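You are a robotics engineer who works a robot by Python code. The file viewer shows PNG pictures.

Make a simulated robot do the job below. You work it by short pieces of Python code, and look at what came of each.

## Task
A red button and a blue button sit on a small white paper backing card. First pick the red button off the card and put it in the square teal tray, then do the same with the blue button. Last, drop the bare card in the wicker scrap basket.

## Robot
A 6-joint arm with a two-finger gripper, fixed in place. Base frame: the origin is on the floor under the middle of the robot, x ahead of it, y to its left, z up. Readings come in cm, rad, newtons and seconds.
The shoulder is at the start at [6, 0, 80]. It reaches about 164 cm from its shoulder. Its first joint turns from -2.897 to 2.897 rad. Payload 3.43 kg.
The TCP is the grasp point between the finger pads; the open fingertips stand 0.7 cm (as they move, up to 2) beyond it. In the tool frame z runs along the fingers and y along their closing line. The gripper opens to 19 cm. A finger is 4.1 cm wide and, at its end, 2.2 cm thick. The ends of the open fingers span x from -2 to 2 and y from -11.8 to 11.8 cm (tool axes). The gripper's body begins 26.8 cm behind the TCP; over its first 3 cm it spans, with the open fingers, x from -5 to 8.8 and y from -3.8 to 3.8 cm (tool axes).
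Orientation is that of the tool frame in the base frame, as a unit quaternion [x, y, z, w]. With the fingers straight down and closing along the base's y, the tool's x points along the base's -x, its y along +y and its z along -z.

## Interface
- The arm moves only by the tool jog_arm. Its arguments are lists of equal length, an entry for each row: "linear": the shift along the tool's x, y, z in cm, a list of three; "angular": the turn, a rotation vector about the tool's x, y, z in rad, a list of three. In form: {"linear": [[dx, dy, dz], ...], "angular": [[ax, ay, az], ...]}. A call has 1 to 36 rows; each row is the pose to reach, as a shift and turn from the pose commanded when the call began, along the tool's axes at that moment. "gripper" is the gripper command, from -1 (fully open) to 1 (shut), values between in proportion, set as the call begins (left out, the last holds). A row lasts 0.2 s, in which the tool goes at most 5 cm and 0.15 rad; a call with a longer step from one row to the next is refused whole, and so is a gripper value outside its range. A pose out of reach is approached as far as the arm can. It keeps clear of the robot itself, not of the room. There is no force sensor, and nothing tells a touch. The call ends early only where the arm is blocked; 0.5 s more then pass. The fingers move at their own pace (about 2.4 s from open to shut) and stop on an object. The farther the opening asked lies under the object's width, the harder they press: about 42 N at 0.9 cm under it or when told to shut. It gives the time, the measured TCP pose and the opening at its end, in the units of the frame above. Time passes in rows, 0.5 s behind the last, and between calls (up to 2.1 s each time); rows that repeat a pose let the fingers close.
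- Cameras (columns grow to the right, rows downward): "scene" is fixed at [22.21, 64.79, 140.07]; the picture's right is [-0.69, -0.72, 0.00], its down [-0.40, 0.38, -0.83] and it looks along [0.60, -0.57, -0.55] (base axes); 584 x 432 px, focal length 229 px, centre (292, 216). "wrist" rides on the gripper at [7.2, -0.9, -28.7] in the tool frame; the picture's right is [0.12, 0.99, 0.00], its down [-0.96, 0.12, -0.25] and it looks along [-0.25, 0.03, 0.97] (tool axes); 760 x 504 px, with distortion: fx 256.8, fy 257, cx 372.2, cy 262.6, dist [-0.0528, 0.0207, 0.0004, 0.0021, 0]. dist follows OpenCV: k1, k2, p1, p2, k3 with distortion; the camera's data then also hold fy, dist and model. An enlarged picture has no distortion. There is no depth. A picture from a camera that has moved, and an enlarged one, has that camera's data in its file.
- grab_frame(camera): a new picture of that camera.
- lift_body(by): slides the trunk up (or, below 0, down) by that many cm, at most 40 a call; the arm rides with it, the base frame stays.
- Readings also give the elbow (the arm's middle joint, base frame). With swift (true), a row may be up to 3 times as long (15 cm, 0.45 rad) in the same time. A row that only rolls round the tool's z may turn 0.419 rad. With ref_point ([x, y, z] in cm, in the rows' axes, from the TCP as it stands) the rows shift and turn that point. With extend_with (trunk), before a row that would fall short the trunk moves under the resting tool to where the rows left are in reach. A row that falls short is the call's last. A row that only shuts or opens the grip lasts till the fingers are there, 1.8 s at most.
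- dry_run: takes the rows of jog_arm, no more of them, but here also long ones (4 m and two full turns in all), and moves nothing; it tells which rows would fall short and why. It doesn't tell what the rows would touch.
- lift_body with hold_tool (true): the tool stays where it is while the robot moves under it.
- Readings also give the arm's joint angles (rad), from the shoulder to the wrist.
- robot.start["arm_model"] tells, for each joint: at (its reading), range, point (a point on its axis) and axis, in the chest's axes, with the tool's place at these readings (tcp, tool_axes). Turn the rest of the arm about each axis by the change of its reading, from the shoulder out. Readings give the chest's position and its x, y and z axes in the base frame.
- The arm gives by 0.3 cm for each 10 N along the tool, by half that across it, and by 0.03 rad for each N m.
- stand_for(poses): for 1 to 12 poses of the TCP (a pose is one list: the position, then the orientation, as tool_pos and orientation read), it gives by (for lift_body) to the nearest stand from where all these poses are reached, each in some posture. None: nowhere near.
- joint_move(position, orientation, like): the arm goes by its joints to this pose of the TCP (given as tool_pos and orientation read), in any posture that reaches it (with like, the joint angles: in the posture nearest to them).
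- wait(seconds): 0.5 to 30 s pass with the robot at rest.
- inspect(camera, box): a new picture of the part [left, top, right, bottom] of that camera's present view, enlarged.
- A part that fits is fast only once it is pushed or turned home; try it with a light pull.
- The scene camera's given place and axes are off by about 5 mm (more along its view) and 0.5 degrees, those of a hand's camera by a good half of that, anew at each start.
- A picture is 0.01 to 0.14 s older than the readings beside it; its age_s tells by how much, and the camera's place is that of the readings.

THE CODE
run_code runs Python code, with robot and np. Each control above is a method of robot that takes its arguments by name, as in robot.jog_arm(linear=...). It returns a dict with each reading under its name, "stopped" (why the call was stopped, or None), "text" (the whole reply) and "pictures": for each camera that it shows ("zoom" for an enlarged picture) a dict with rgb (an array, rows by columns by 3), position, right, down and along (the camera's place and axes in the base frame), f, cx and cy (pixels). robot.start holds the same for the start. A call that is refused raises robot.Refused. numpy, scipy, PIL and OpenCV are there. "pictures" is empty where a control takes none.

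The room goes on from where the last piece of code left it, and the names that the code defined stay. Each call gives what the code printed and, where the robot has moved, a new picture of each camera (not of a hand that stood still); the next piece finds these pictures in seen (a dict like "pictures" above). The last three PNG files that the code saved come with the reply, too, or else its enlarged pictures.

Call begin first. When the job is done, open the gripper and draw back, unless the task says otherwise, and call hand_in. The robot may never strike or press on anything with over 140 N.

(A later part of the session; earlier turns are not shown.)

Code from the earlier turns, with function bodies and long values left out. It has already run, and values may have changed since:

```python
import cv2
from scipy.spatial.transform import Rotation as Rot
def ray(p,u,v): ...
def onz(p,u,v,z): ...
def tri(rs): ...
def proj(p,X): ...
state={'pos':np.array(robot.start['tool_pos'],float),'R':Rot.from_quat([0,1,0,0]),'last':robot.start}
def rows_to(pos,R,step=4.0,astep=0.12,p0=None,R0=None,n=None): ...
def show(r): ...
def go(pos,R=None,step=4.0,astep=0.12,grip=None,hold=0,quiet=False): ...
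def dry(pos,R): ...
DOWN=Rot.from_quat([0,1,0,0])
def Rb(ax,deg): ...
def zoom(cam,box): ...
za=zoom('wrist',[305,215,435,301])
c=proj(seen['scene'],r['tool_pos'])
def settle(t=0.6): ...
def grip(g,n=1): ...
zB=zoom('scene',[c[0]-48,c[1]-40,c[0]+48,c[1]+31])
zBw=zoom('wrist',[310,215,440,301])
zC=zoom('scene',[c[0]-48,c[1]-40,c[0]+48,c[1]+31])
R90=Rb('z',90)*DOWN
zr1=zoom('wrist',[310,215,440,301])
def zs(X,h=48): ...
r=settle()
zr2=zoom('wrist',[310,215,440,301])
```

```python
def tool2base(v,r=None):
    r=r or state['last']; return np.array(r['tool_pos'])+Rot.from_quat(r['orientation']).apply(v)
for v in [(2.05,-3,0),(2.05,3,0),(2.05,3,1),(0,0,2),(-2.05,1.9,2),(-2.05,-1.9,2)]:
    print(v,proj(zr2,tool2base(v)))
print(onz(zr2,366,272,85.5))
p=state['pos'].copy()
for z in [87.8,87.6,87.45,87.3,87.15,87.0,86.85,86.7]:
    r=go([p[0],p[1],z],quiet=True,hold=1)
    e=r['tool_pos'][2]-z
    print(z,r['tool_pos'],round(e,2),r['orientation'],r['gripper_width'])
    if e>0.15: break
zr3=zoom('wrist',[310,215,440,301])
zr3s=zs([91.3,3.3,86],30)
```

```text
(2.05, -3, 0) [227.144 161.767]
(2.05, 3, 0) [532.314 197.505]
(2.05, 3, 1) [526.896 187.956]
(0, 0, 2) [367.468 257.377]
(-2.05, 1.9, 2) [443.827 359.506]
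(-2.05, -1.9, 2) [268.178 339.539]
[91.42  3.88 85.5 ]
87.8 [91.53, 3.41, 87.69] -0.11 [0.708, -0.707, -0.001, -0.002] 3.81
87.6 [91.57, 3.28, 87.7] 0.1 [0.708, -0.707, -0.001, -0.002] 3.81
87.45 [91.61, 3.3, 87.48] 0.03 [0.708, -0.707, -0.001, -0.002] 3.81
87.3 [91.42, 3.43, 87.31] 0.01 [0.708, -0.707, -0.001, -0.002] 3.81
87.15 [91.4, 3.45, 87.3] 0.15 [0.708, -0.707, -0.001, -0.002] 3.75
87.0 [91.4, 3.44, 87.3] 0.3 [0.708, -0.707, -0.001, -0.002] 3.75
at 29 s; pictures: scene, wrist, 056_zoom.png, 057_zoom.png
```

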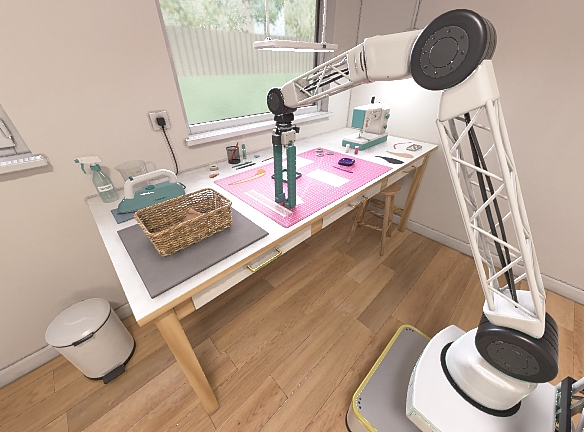

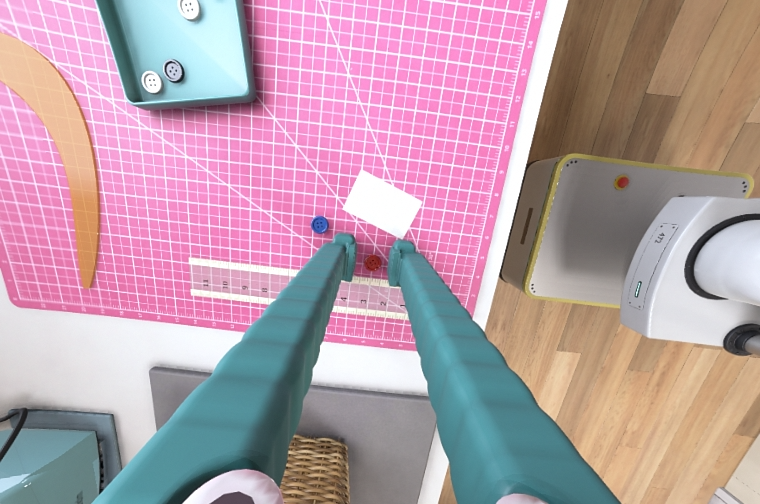

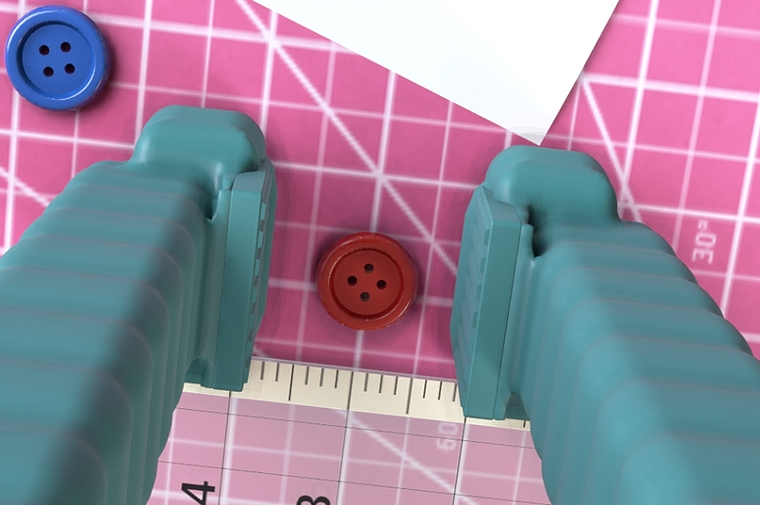

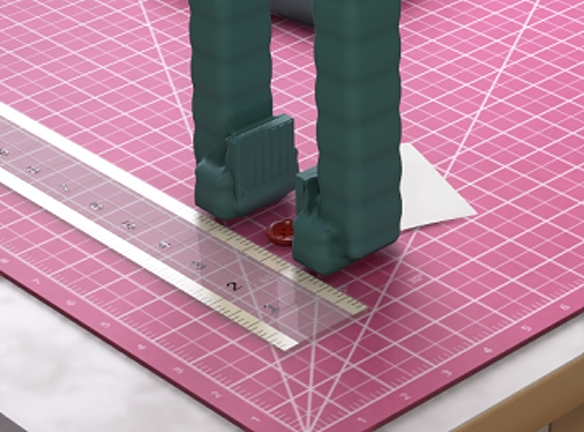

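```python
def G(w): return float(np.clip(1-2*w/19.0,-1,1))
r=go([p[0],p[1],87.25],hold=1)
grip(G(2.6),3)
grip(G(1.6),4); r=settle()
zr4=zoom('wrist',[310,215,440,301])
zr4s=zs([91.3,3.3,86],30)
```

```text
t 29.0 pos [91.4, 3.44, 87.3] q [0.708, -0.707, -0.001, -0.002] w 3.75 J [-0.038, 0.459, 0.0, 1.452, 0.002, 1.232, -1.534] elb [41.5, 1.53, 140.84] stop None
t 30.6 pos [91.43, 3.45, 87.31] q [0.708, -0.706, 0.0, 0.0] w 2.37 J [-0.038, 0.459, 0.0, 1.45, 0.0, 1.232, -1.534] elb [41.46, 1.25, 141.33] stop None
t 31.8 pos [91.43, 3.46, 87.3] q [0.708, -0.706, 0.0, 0.0] w 1.57 J [-0.038, 0.459, 0.0, 1.45, 0.0, 1.232, -1.534] elb [41.46, 1.25, 141.33] stop None
t 32.4 pos [91.43, 3.46, 87.3] q [0.708, -0.706, 0.0, 0.0] w 1.57 J [-0.038, 0.459, 0.0, 1.45, 0.0, 1.232, -1.534] elb [41.46, 1.25, 141.33] stop None
at 32 s; pictures: scene, wrist, 063_zoom.png, 064_zoom.png
```

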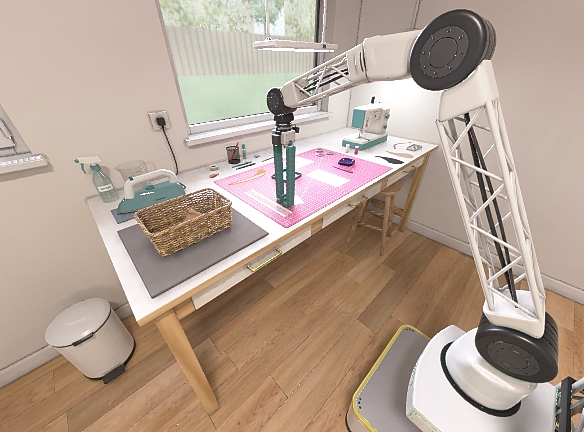

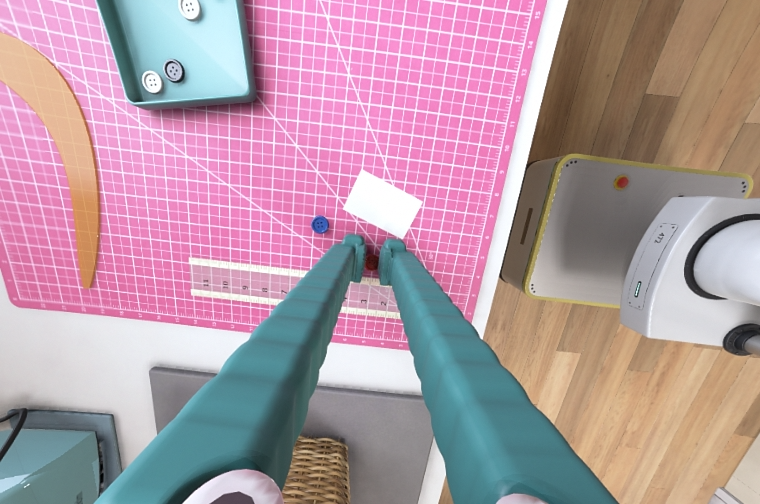

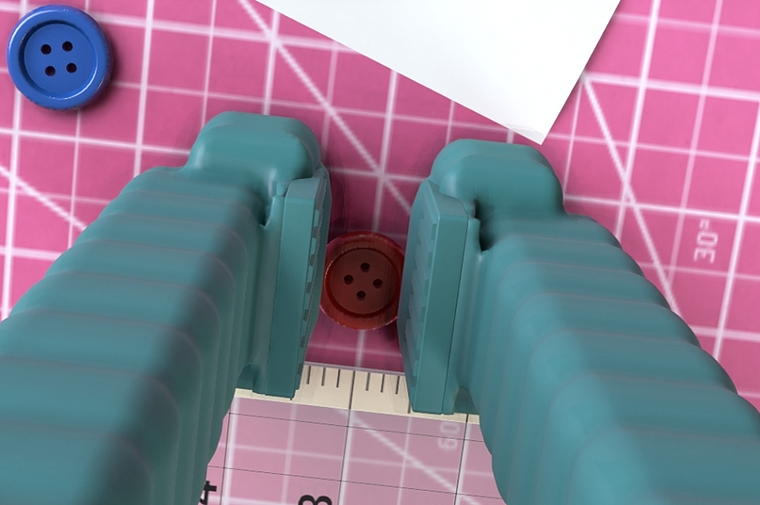

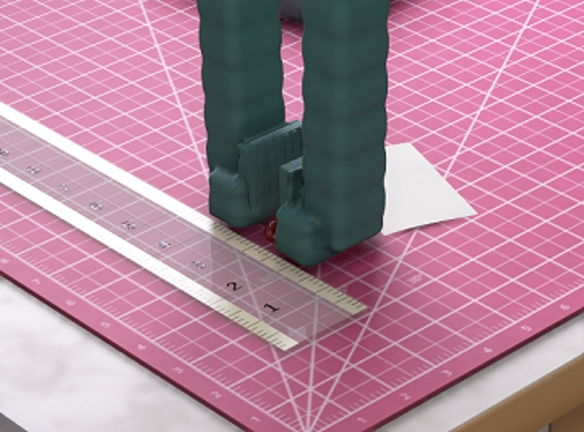

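```python
grip(G(1.2),4); r=settle()
zr4=zoom('wrist',[330,230,415,286])
```

```text
t 33.4 pos [91.42, 3.25, 87.53] q [0.708, -0.706, -0.001, 0.0] w 1.16 J [-0.038, 0.457, 0.0, 1.45, 0.002, 1.232, -1.534] elb [41.51, 1.29, 141.48] stop None
t 34.0 pos [91.42, 3.25, 87.53] q [0.708, -0.706, -0.001, 0.0] w 1.16 J [-0.038, 0.457, 0.0, 1.45, 0.002, 1.232, -1.534] elb [41.51, 1.29, 141.48] stop None
at 34 s; pictures: scene, wrist, 068_zoom.png
```

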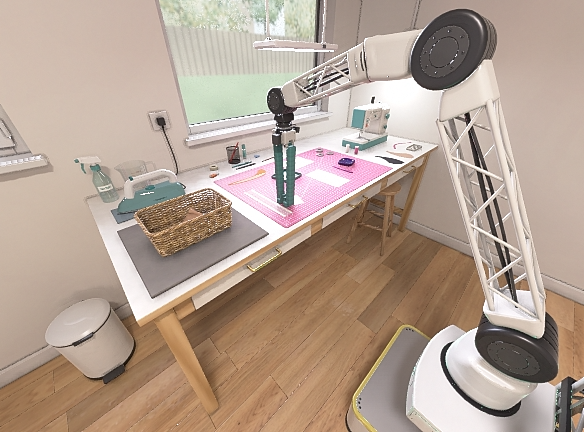

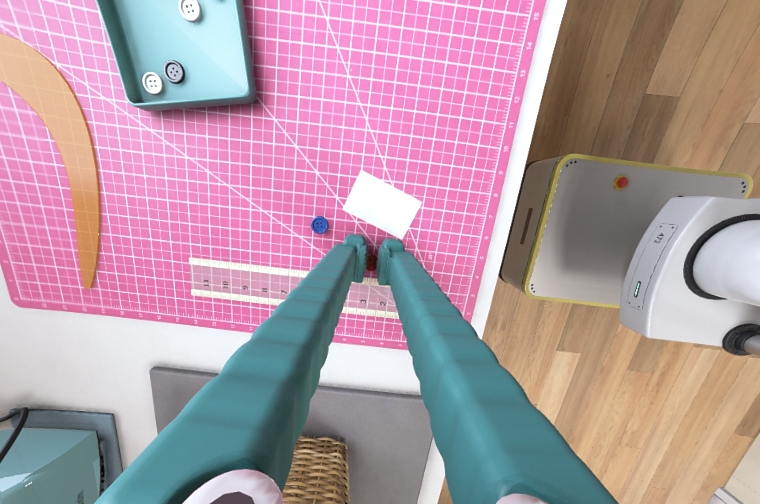

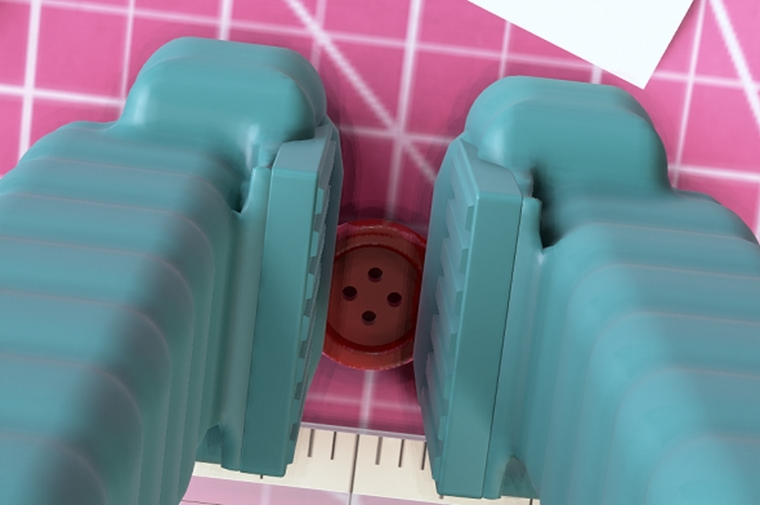

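```python
r=go([p[0],p[1],89.3],step=0.5,hold=1); r=settle()
zr4=zoom('wrist',[330,230,415,286])
zr4s=zs([91.3,3.3,86],30)
```

```text
t 35.3 pos [91.17, 3.43, 89.37] q [0.708, -0.706, 0.0, 0.0] w 1.16 J [-0.04, 0.449, 0.0, 1.426, 0.0, 1.267, -1.532] elb [40.97, 1.3, 141.99] stop None
t 35.9 pos [91.19, 3.43, 89.33] q [0.708, -0.706, 0.0, 0.0] w 1.16 J [-0.04, 0.449, 0.0, 1.426, 0.0, 1.267, -1.532] elb [41.04, 1.4, 141.95] stop None
at 36 s; pictures: scene, wrist, 072_zoom.png, 073_zoom.png
```

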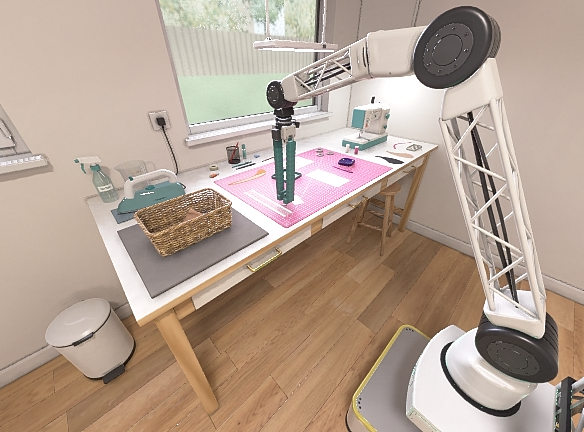

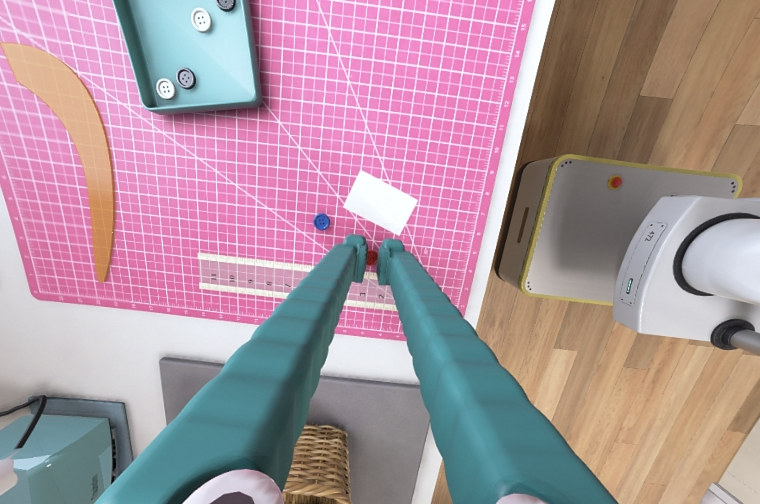

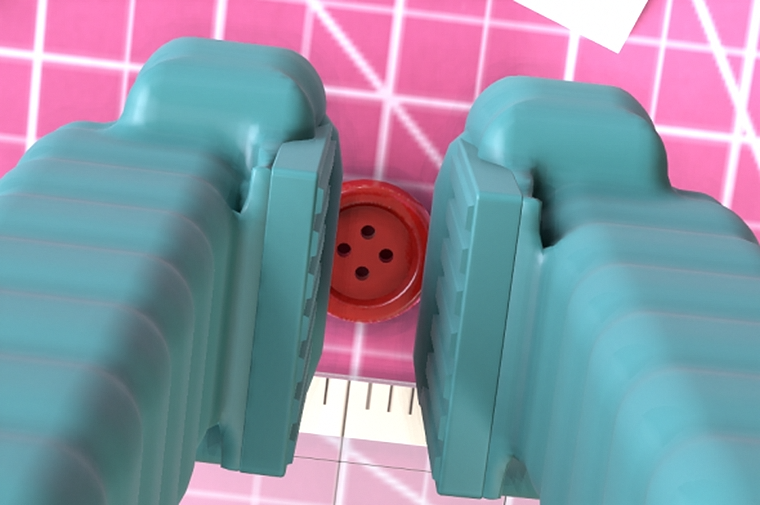

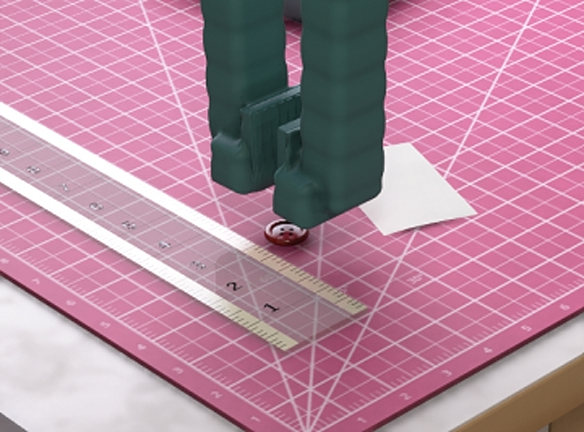

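```python
r=go([90,3.4,100],R90)
r=go([70,15,122],Rb('z',30)*DOWN)
cam=np.array(seen['scene']['position'])
d=np.array([0.724,-0.69,-0.25]);d/=np.linalg.norm(d)
def frame(x,zhint):
    x=np.array(x,float);x/=np.linalg.norm(x);z=np.array(zhint,float);z-=x*(z@x);z/=np.linalg.norm(z)
    return Rot.from_matrix(np.c_[x,np.cross(z,x),z])
Rv=frame(-d,[0,0,-1])
Ptip=cam+30*d
Pv=Ptip-Rv.apply([0,0,1.7])
print(Pv)
dry(Pv,Rv)
r=go(Pv,Rv,hold=2);r=settle()
zP=zs(Ptip-Rv.apply([0,0,1]),36)
print(proj(zP,tool2base([0,0,2])),proj(zP,tool2base([0,1,2])),proj(zP,tool2base([0,0,1])))
```

```text
t 37.0 pos [89.98, 3.38, 100.25] q [0.708, -0.706, 0.001, 0.0] w 1.16 J [-0.04, 0.41, 0.0, 1.278, 0.0, 1.452, -1.532] elb [38.68, 1.49, 142.81] stop None
t 39.3 pos [69.97, 15.33, 121.78] q [-0.258, 0.966, -0.003, 0.005] w 1.16 J [-0.237, 0.161, 0.0, 1.22, -0.007, 1.751, -0.286] elb [21.66, 3.71, 149.21] stop None
[ 43.577  44.426 134.444]
every row is in reach
t 42.1 pos [43.43, 44.21, 134.32] q [0.37, 0.921, 0.044, -0.112] w 1.16 J [-0.696, 0.119, 0.0, 1.04, 0.265, 1.998, 1.569] elb [16.16, 8.42, 149.66] stop None
t 42.7 pos [43.46, 44.19, 134.3] q [0.37, 0.921, 0.046, -0.115] w 1.16 J [-0.691, 0.119, 0.0, 1.042, 0.271, 1.997, 1.566] elb [16.16, 8.42, 149.66] stop None
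[307.817 312.868] [242.776 312.851] [308.017 243.379]
at 43 s; pictures: scene, wrist, 080_zoom.png
```

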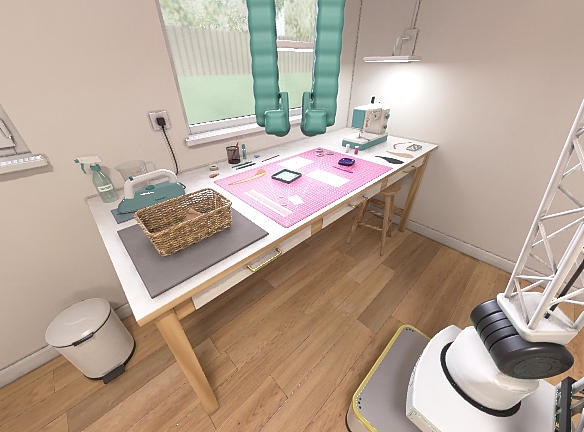

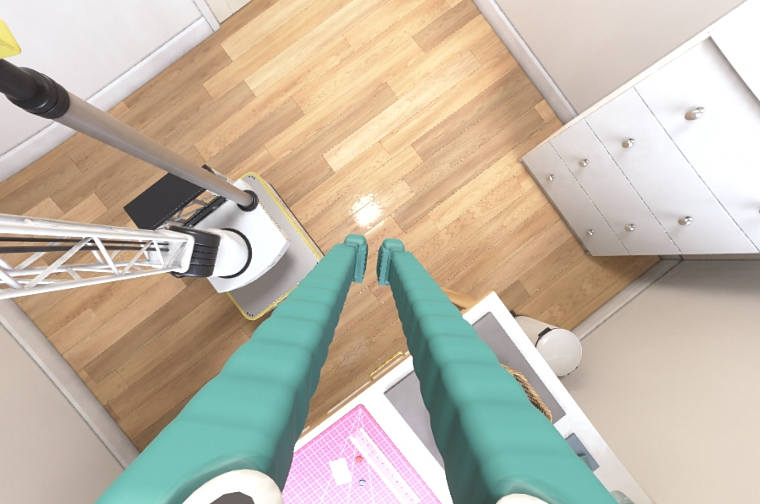

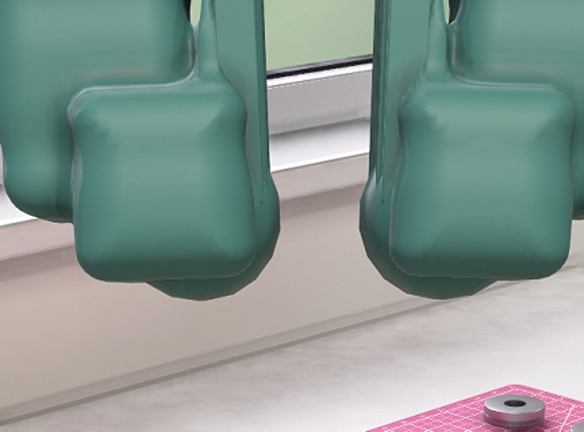

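```python
def view_tip(Rv,off=[0,0,1.2],h=40):
    Pv=Ptip-Rv.apply(off)
    r=go(Pv,Rv,hold=2,quiet=True);r=settle()
    return zs(Ptip,h)
Rv1=Rv*Rb('z',-45)
print(Rv1.as_matrix())
zQ1=view_tip(Rv1)
Rv2=Rv*Rb('z',-90)
zQ2=view_tip(Rv2)
print(proj(zQ2,tool2base([0,0,2])),proj(zQ2,tool2base([1,0,2])),proj(zQ2,tool2base([0,0,1])))
```

```text
[[-0.984 -0.009 -0.176]
 [-0.039  0.985  0.167]
 [ 0.171  0.171 -0.97 ]]
t 45.2 pos [43.47, 44.53, 134.1] q [-0.009, 0.992, 0.087, -0.088] w 1.16 J [-0.695, 0.119, 0.0, 1.047, 0.271, 1.988, 0.785] elb [16.08, 8.5, 149.71] stop None
t 47.7 pos [43.3, 44.59, 133.98] q [-0.389, 0.913, 0.113, -0.047] w 1.16 J [-0.698, 0.12, 0.0, 1.045, 0.269, 1.99, -0.002] elb [15.9, 8.4, 149.82] stop None
[295.447 270.232] [354.288 270.422] [295.665 207.671]
at 48 s; pictures: scene, wrist, 084_zoom.png, 087_zoom.png
```

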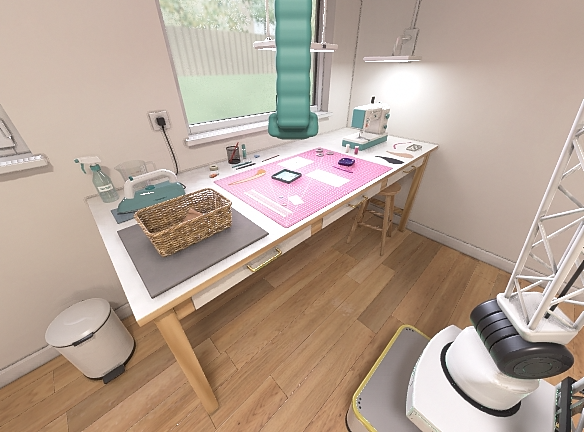

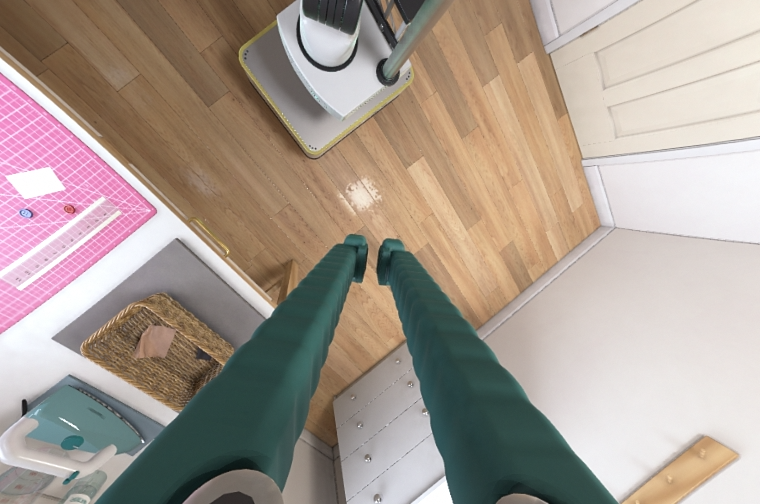

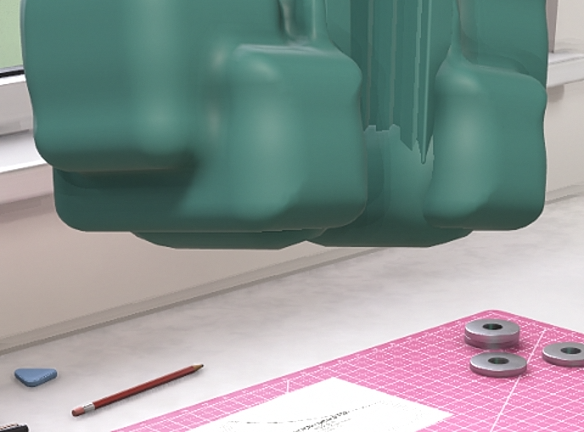

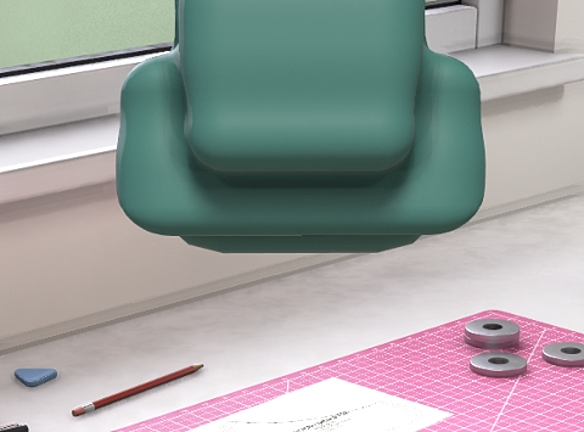

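```python
r=go([68,12,122],Rb('z',-45)*DOWN,grip=G(3.4))
def RT(az,th):
    # tool points along azimuth az (deg), tilted th from straight down, camera side on top
    a=np.radians(az);t=np.radians(th);h=np.array([np.cos(a),np.sin(a),0])
    z=h*np.sin(t)+np.array([0,0,-np.cos(t)]);x=h*np.cos(t)+np.array([0,0,np.sin(t)])
    return Rot.from_matrix(np.c_[x,np.cross(z,x),z])
r=go([85,3,110],RT(90,0))
dry([91.4,3.9,96],RT(90,60))
```

```text
t 50.9 pos [67.82, 12.13, 122.05] q [0.383, 0.924, 0.0, -0.001] w 3.34 J [-0.192, 0.126, 0.0, 1.264, 0.002, 1.752, 0.977] elb [19.0, 2.42, 149.6] stop None
t 52.8 pos [84.83, 2.97, 110.01] q [0.707, 0.707, -0.003, -0.001] w 3.34 J [-0.04, 0.342, 0.0, 1.196, -0.002, 1.609, 1.611] elb [34.38, 1.23, 145.2] stop None
every row is in reach
at 53 s; pictures: scene, wrist
```

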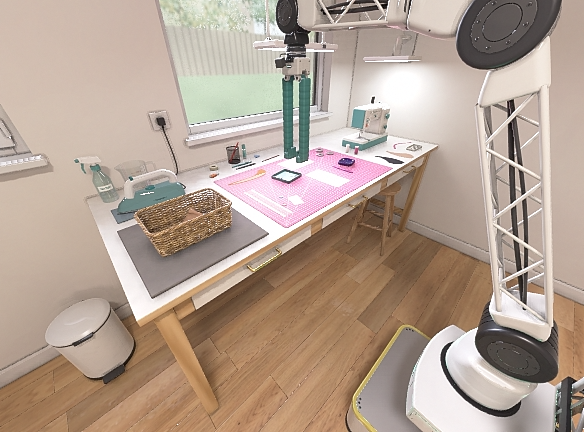

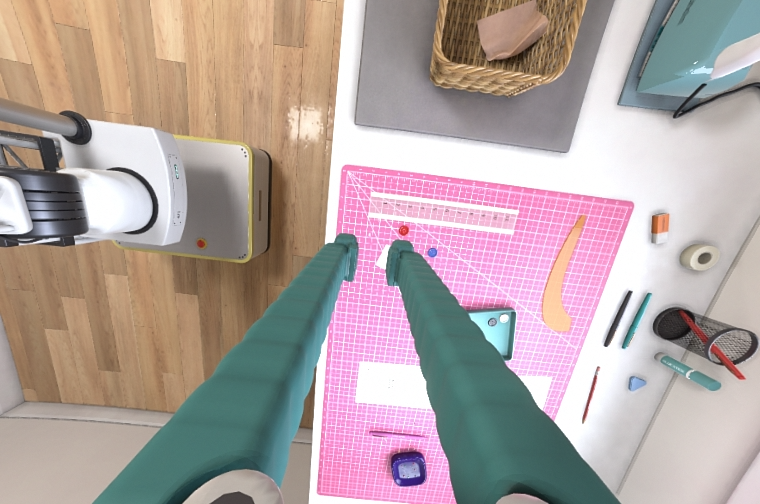

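```python
r=go([91.4,3.9,100],RT(90,60),astep=0.1)
r=go([91.4,3.9,92],step=2,hold=2);r=settle()
z5=zoom('wrist',[310,200,440,286])
z5s=zs([91.3,3.3,88],40)
```

```text
t 55.5 pos [91.36, 3.78, 100.03] q [0.611, 0.612, 0.355, -0.354] w 3.34 J [0.361, 0.574, 0.0, 1.41, 0.953, 1.653, 1.031] elb [45.88, -15.04, 136.84] stop None
t 56.9 pos [91.45, 3.97, 92.18] q [0.611, 0.613, 0.354, -0.355] w 3.34 J [0.36, 0.616, 0.0, 1.496, 0.948, 1.576, 0.93] elb [47.75, -15.83, 135.0] stop None
t 57.5 pos [91.46, 3.98, 92.2] q [0.611, 0.614, 0.353, -0.354] w 3.34 J [0.36, 0.616, 0.0, 1.496, 0.946, 1.576, 0.932] elb [47.75, -15.64, 134.95] stop None
at 58 s; pictures: scene, wrist, 096_zoom.png, 097_zoom.png
```

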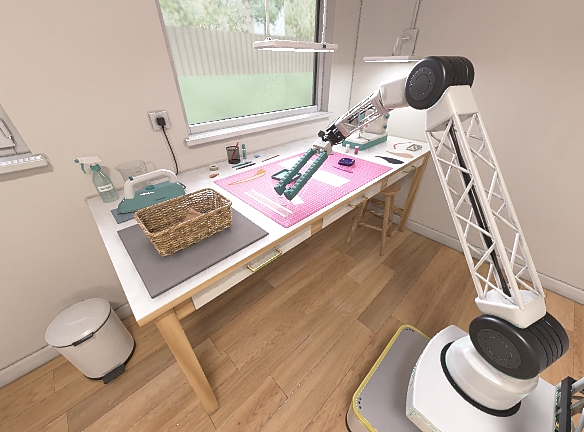

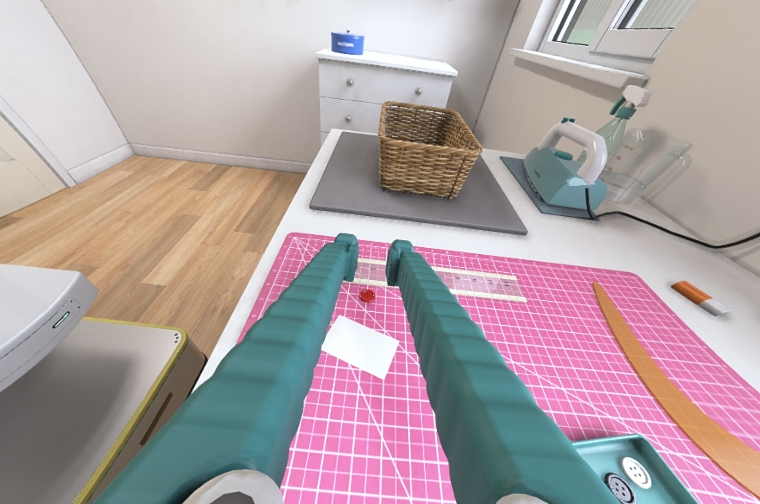

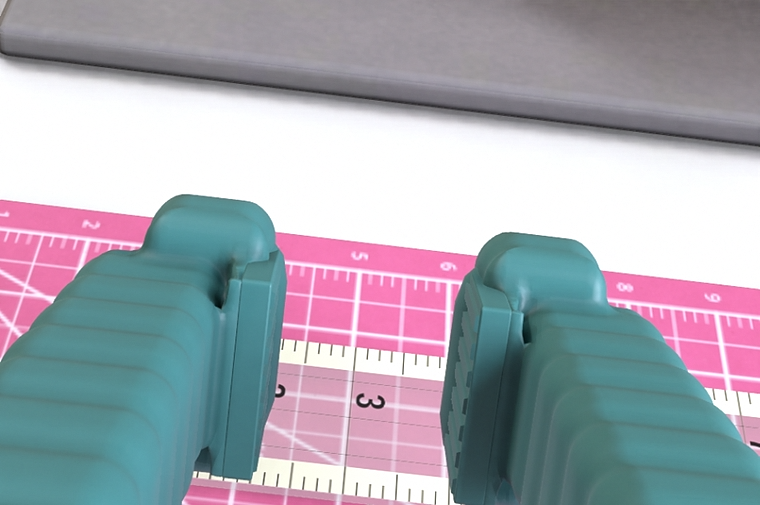

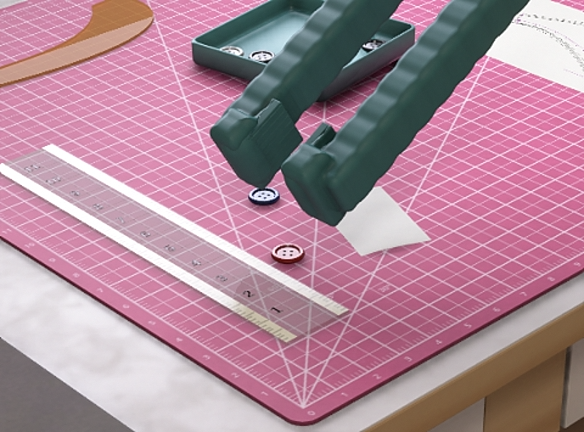

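```python
z5=zoom('wrist',[325,255,410,311])
def redc(z,col='red'):
    im=z['rgb'].astype(int);R_,G_,B_=im[...,0],im[...,1],im[...,2]
    m=((R_>1.8*G_)&(R_>1.8*B_)&(R_>50)) if col=='red' else ((B_>1.5*R_)&(B_>1.25*G_)&(B_>50))
    m=cv2.morphologyEx(m.astype(np.uint8),cv2.MORPH_CLOSE,np.ones((9,9),np.uint8))
    cs,_=cv2.findContours(m,cv2.RETR_EXTERNAL,cv2.CHAIN_APPROX_NONE)
    c=max(cs,key=cv2.contourArea);e=cv2.fitEllipse(cv2.convexHull(c));return e
e=redc(z5);print(e,onz(z5,*e[0],85.5))
def touch(xy,z0,zmin,dz=0.15,thr=0.17):
    z=z0
    while z>=zmin:
        r=go([xy[0],xy[1],z],quiet=True,hold=1,step=1.5)
        e=r['tool_pos'][2]-z
        print(round(z,2),r['tool_pos'],round(e,2),r['orientation'],r['gripper_width'])
        if e>thr and z<z0: break
        z-=dz
    return r
r=touch([91.4,3.8],89.2,87.3,thr=0.24)
z6=zoom('wrist',[325,235,410,291])
z6s=zs([91.3,3.3,86],30)
```

```text
((379.6962585449219, 368.89495849609375), (119.74412536621094, 143.5252685546875), 99.00636291503906) [91.488  4.099 85.5  ]
89.2 [91.45, 3.89, 89.19] -0.01 [0.61, 0.612, 0.355, -0.355] 3.34
89.05 [91.41, 3.79, 89.03] -0.02 [0.612, 0.613, 0.353, -0.354] 3.34
88.9 [91.4, 3.82, 89.04] 0.14 [0.612, 0.612, 0.355, -0.354] 3.34
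88.75 [91.43, 3.81, 88.85] 0.1 [0.612, 0.612, 0.355, -0.354] 3.34
88.6 [91.48, 3.88, 88.71] 0.11 [0.612, 0.612, 0.355, -0.354] 3.34
88.45 [91.62, 3.79, 88.55] 0.1 [0.612, 0.612, 0.355, -0.354] 3.34
88.3 [91.42, 3.77, 88.34] 0.04 [0.612, 0.612, 0.355, -0.354] 3.34
88.15 [91.51, 3.72, 88.2] 0.05 [0.612, 0.612, 0.355, -0.354] 3.34
88.0 [91.39, 3.64, 88.0] 0.0 [0.612, 0.612, 0.355, -0.354] 3.34
87.85 [91.32, 3.65, 87.97] 0.12 [0.612, 0.612, 0.355, -0.354] 3.34
87.7 [91.33, 3.65, 87.96] 0.26 [0.612, 0.612, 0.354, -0.354] 3.39
at 64 s; pictures: scene, wrist, 099_zoom.png, 111_zoom.png, 112_zoom.png
```

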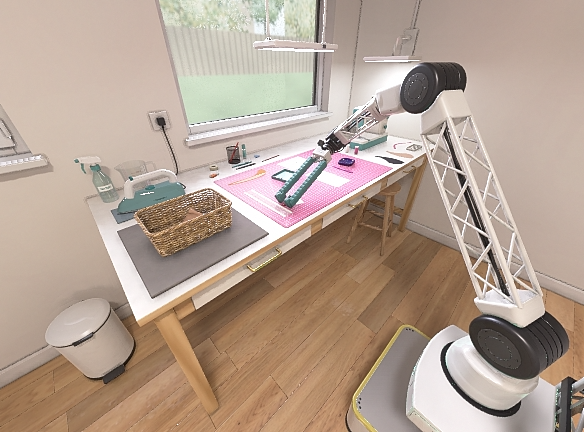

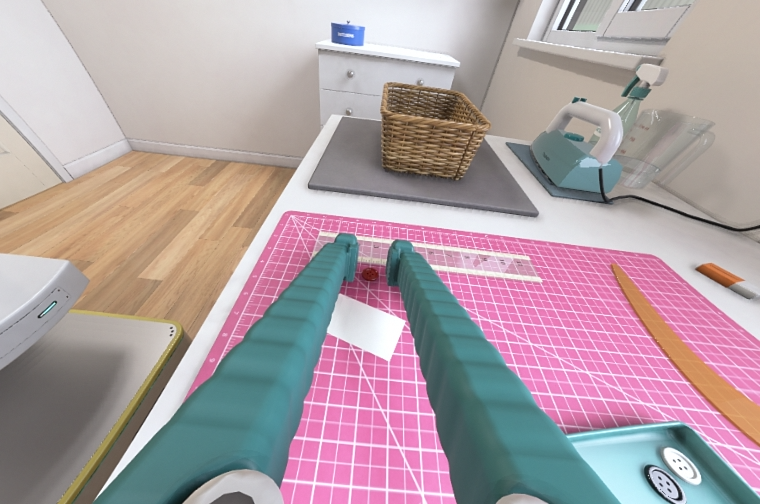

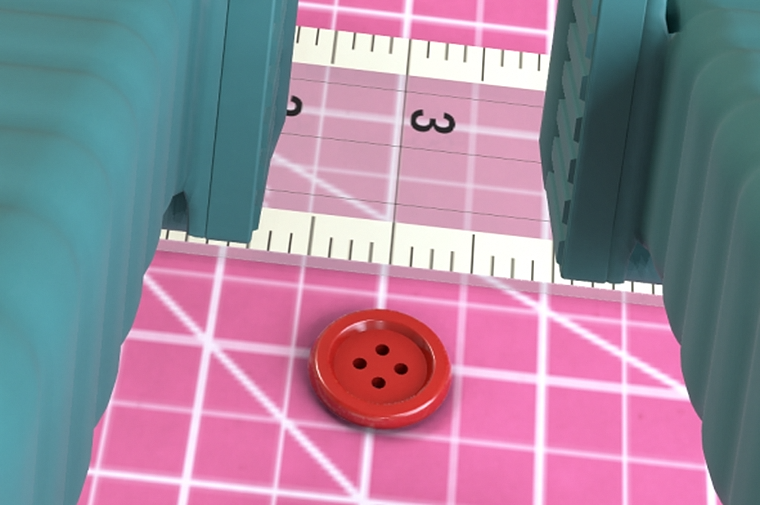

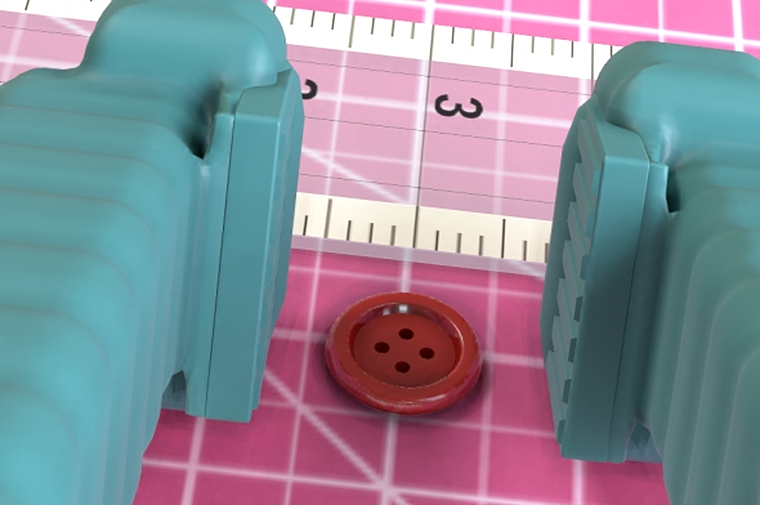

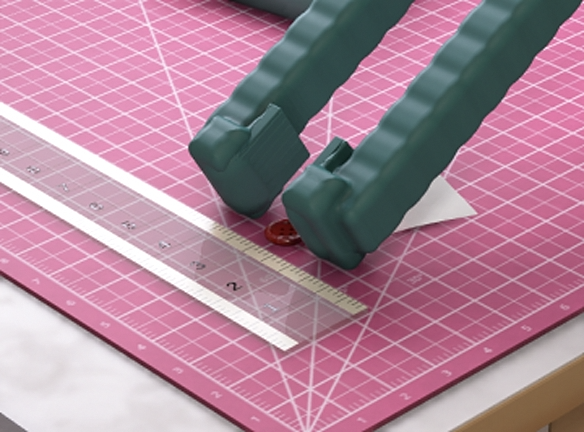

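```python
r=go([91.4,3.8,88.4],hold=1,quiet=True)
r=go([91.45,4.2,88.4],hold=1)
r=go([91.45,4.2,87.8],hold=1)
grip(G(2.2),3)
grip(G(1.7),3)
grip(G(1.3),3); r=settle()
z6=zoom('wrist',[325,235,410,291])
z6s=zs([91.3,3.3,86],30)
```

```text
t 64.9 pos [91.55, 4.29, 88.47] q [0.612, 0.612, 0.354, -0.354] w 3.36 J [0.356, 0.639, 0.0, 1.525, 0.948, 1.541, 0.888] elb [49.37, -16.16, 133.88] stop None
t 65.4 pos [91.43, 4.28, 87.88] q [0.612, 0.612, 0.355, -0.353] w 3.38 J [0.356, 0.642, 0.0, 1.532, 0.949, 1.538, 0.881] elb [49.35, -15.97, 133.51] stop None
t 66.8 pos [91.42, 4.25, 87.87] q [0.613, 0.612, 0.355, -0.353] w 2.18 J [0.356, 0.642, 0.0, 1.532, 0.949, 1.536, 0.881] elb [49.35, -15.97, 133.51] stop None
t 68.0 pos [91.41, 4.17, 88.04] q [0.613, 0.612, 0.353, -0.353] w 1.7 J [0.356, 0.641, 0.0, 1.534, 0.948, 1.536, 0.883] elb [49.17, -16.32, 134.02] stop None
t 69.5 pos [91.32, 4.34, 87.91] q [0.613, 0.612, 0.354, -0.354] w 1.33 J [0.356, 0.642, 0.0, 1.531, 0.949, 1.538, 0.883] elb [49.18, -16.32, 133.96] stop None
t 70.1 pos [91.31, 4.34, 87.9] q [0.611, 0.612, 0.354, -0.355] w 1.33 J [0.356, 0.642, 0.0, 1.531, 0.949, 1.539, 0.883] elb [49.18, -16.32, 133.96] stop None
at 70 s; pictures: scene, wrist, 121_zoom.png, 122_zoom.png
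```

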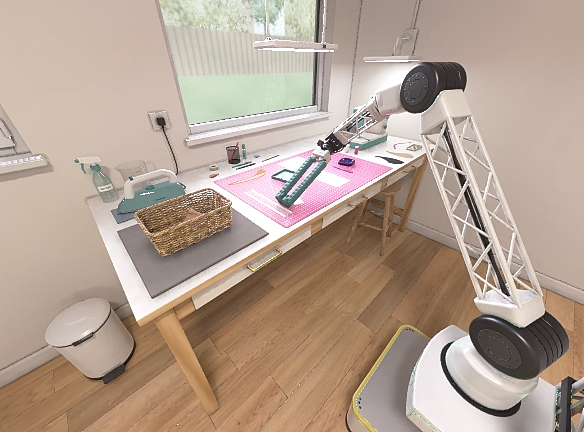

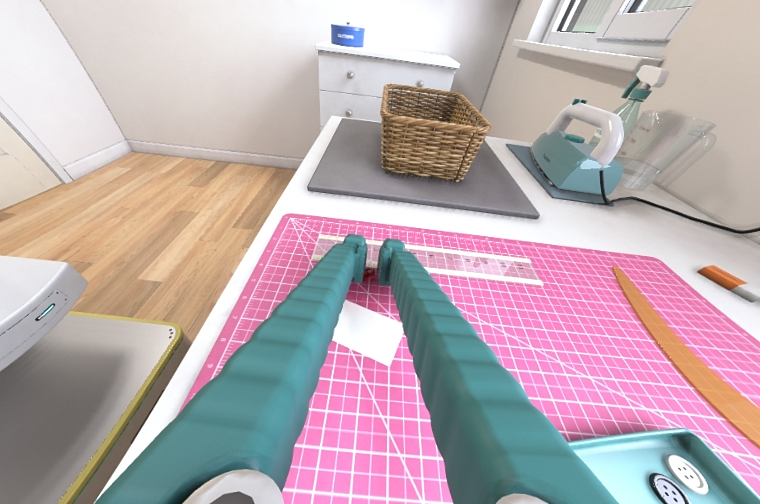

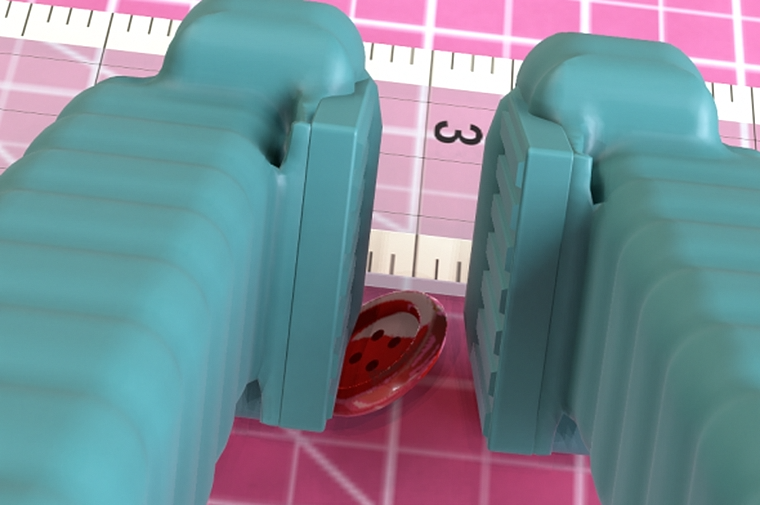

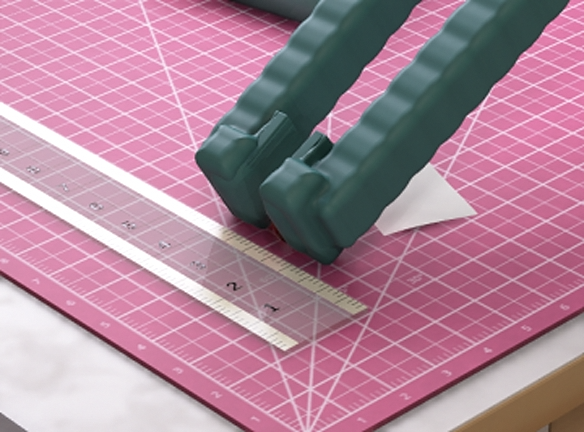

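```python
grip(G(0.95),3); r=settle()
z6=zoom('wrist',[335,245,400,288])
z6s=zs([91.3,3.3,86],30)
```

```text
t 71.1 pos [91.24, 4.3, 87.94] q [0.612, 0.613, 0.354, -0.352] w 1.03 J [0.356, 0.639, 0.0, 1.531, 0.948, 1.536, 0.883] elb [49.21, -15.68, 133.68] stop None
t 71.7 pos [91.24, 4.29, 87.94] q [0.612, 0.613, 0.354, -0.352] w 1.03 J [0.356, 0.639, 0.0, 1.532, 0.948, 1.536, 0.883] elb [49.21, -15.68, 133.68] stop None
at 72 s; pictures: scene, wrist, 126_zoom.png, 127_zoom.png
```

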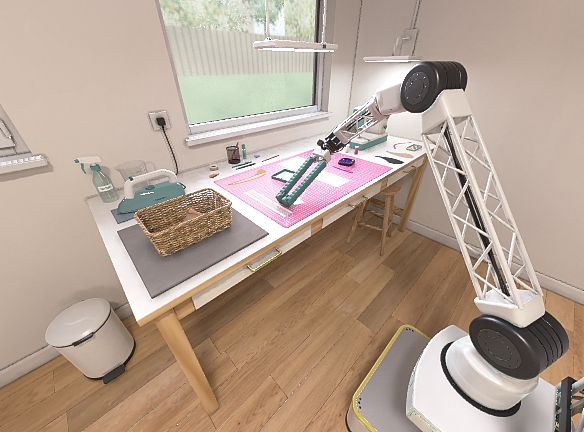

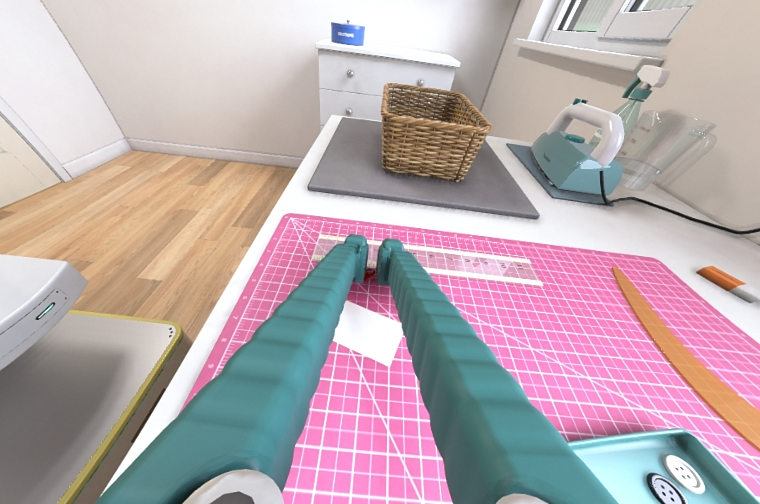

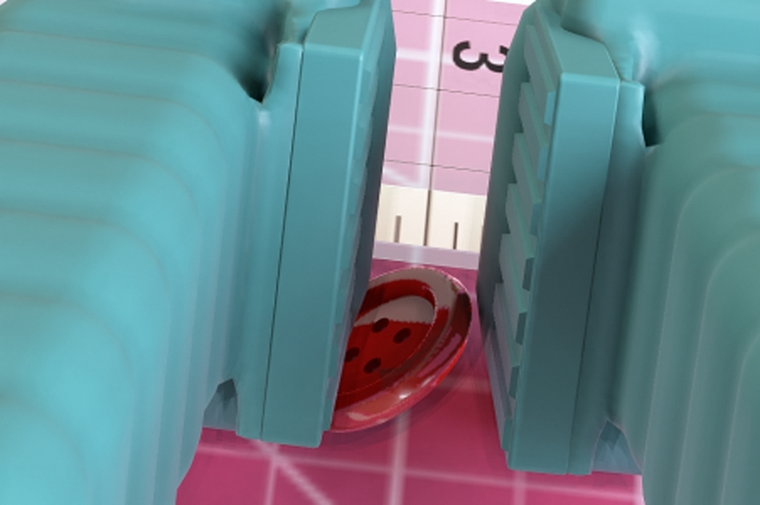

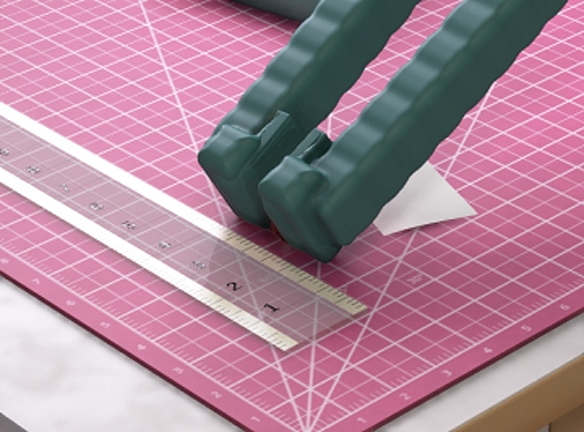

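```python
grip(G(0.6),3); r=settle()
z6=zoom('wrist',[335,245,400,288])
```

```text
t 72.9 pos [91.49, 4.27, 88.09] q [0.613, 0.612, 0.354, -0.353] w 0.94 J [0.356, 0.641, 0.0, 1.529, 0.948, 1.538, 0.887] elb [49.21, -15.68, 133.68] stop None
t 73.5 pos [91.49, 4.27, 88.09] q [0.613, 0.612, 0.354, -0.353] w 0.92 J [0.356, 0.641, 0.0, 1.529, 0.946, 1.538, 0.887] elb [49.21, -15.68, 133.68] stop None
at 74 s; pictures: scene, wrist, 131_zoom.png
```

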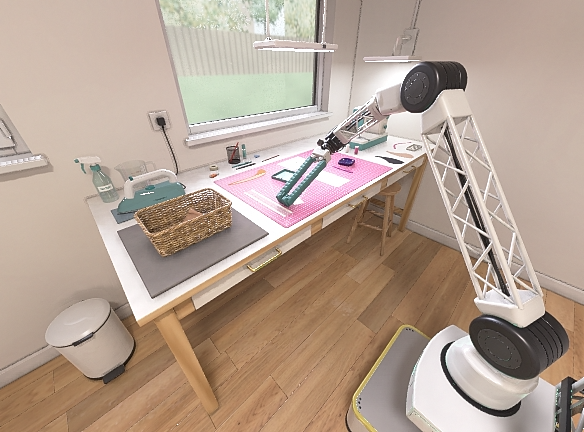

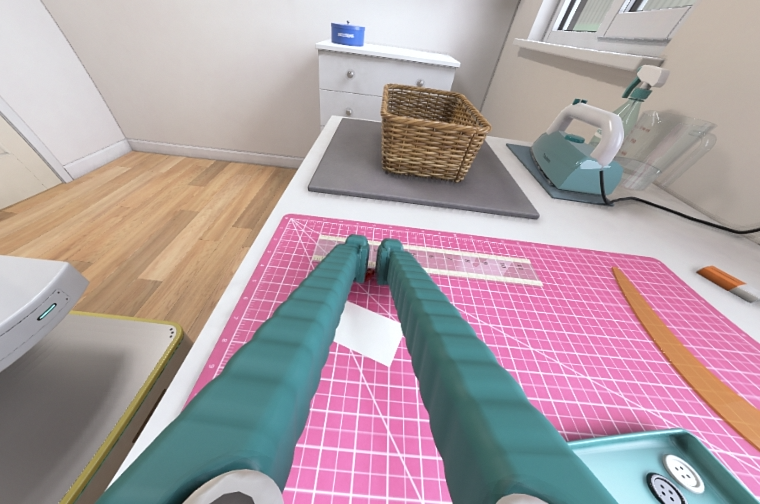

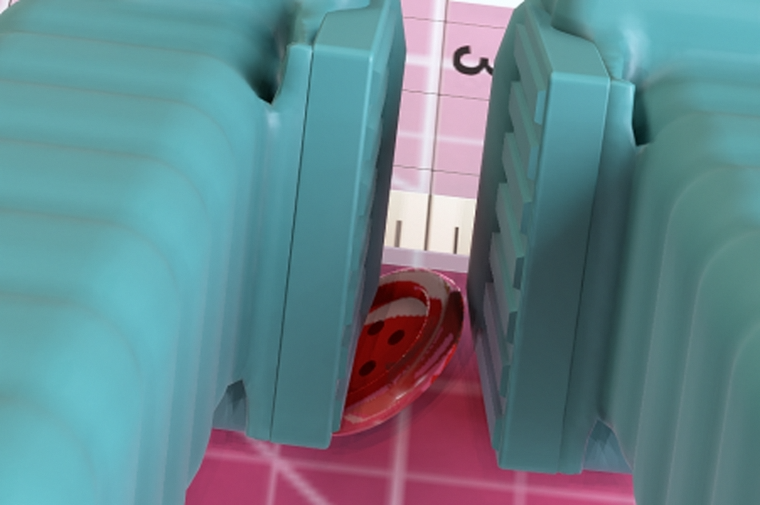

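```python
for z in [88.0,88.2]:
    r=go([91.45,4.2,z],hold=1)
    z6=zoom('wrist',[335,245,400,288])
```

```text
t 74.0 pos [91.51, 4.27, 88.09] q [0.614, 0.612, 0.352, -0.354] w 0.89 J [0.354, 0.641, 0.0, 1.525, 0.944, 1.541, 0.892] elb [49.14, -15.97, 133.42] stop None
t 74.5 pos [91.31, 4.2, 88.2] q [0.613, 0.613, 0.353, -0.354] w 0.89 J [0.356, 0.641, 0.0, 1.527, 0.946, 1.541, 0.89] elb [49.16, -16.06, 133.83] stop None
at 75 s; pictures: scene, wrist, 134_zoom.png, 136_zoom.png
```

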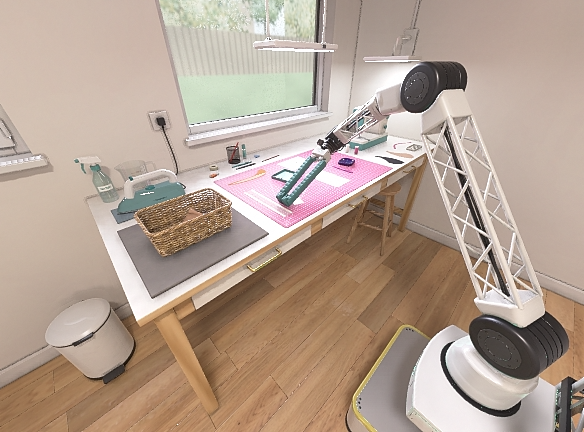

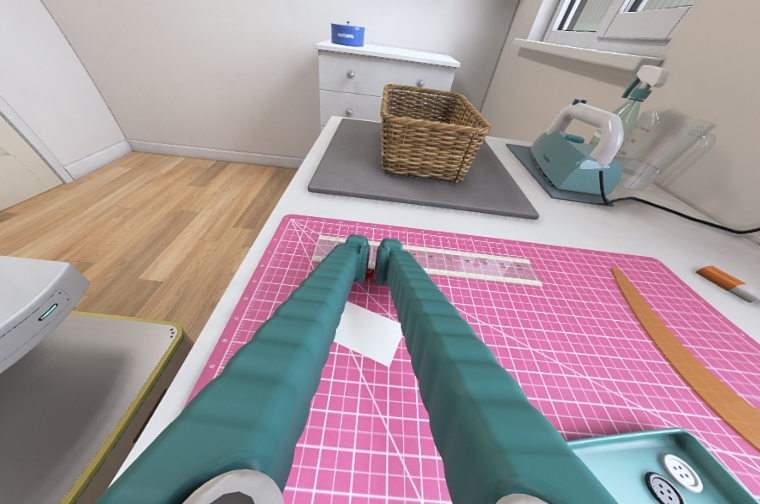

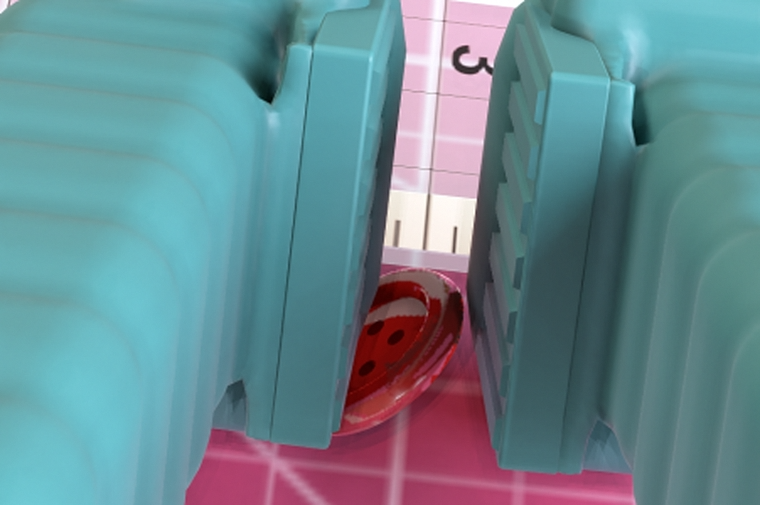

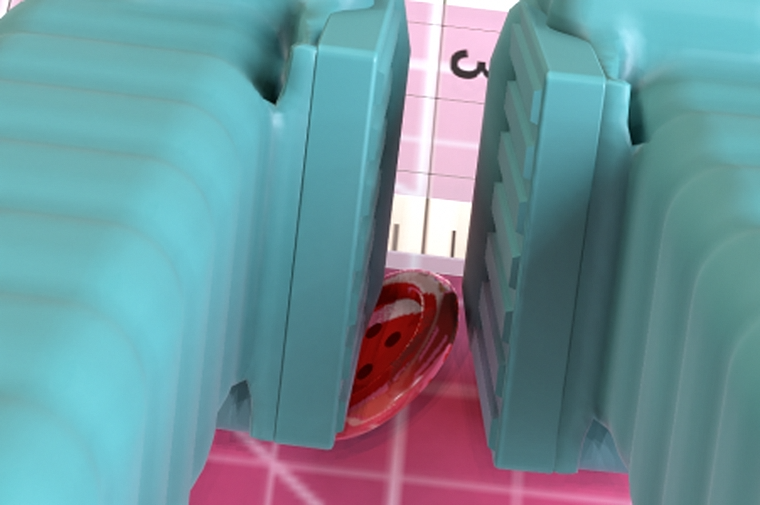

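```python
grip(G(0.25),3); r=settle()
z6=zoom('wrist',[335,245,400,288])
```

```text
t 75.7 pos [91.25, 4.15, 88.65] q [0.613, 0.611, 0.35, -0.357] w 0.49 J [0.356, 0.639, 0.0, 1.522, 0.942, 1.548, 0.901] elb [49.03, -16.36, 133.84] stop None
t 76.3 pos [91.29, 4.14, 88.67] q [0.613, 0.612, 0.351, -0.356] w 0.49 J [0.356, 0.639, 0.0, 1.522, 0.944, 1.548, 0.899] elb [49.03, -16.36, 133.84] stop None
at 76 s; pictures: scene, wrist, 140_zoom.png
```

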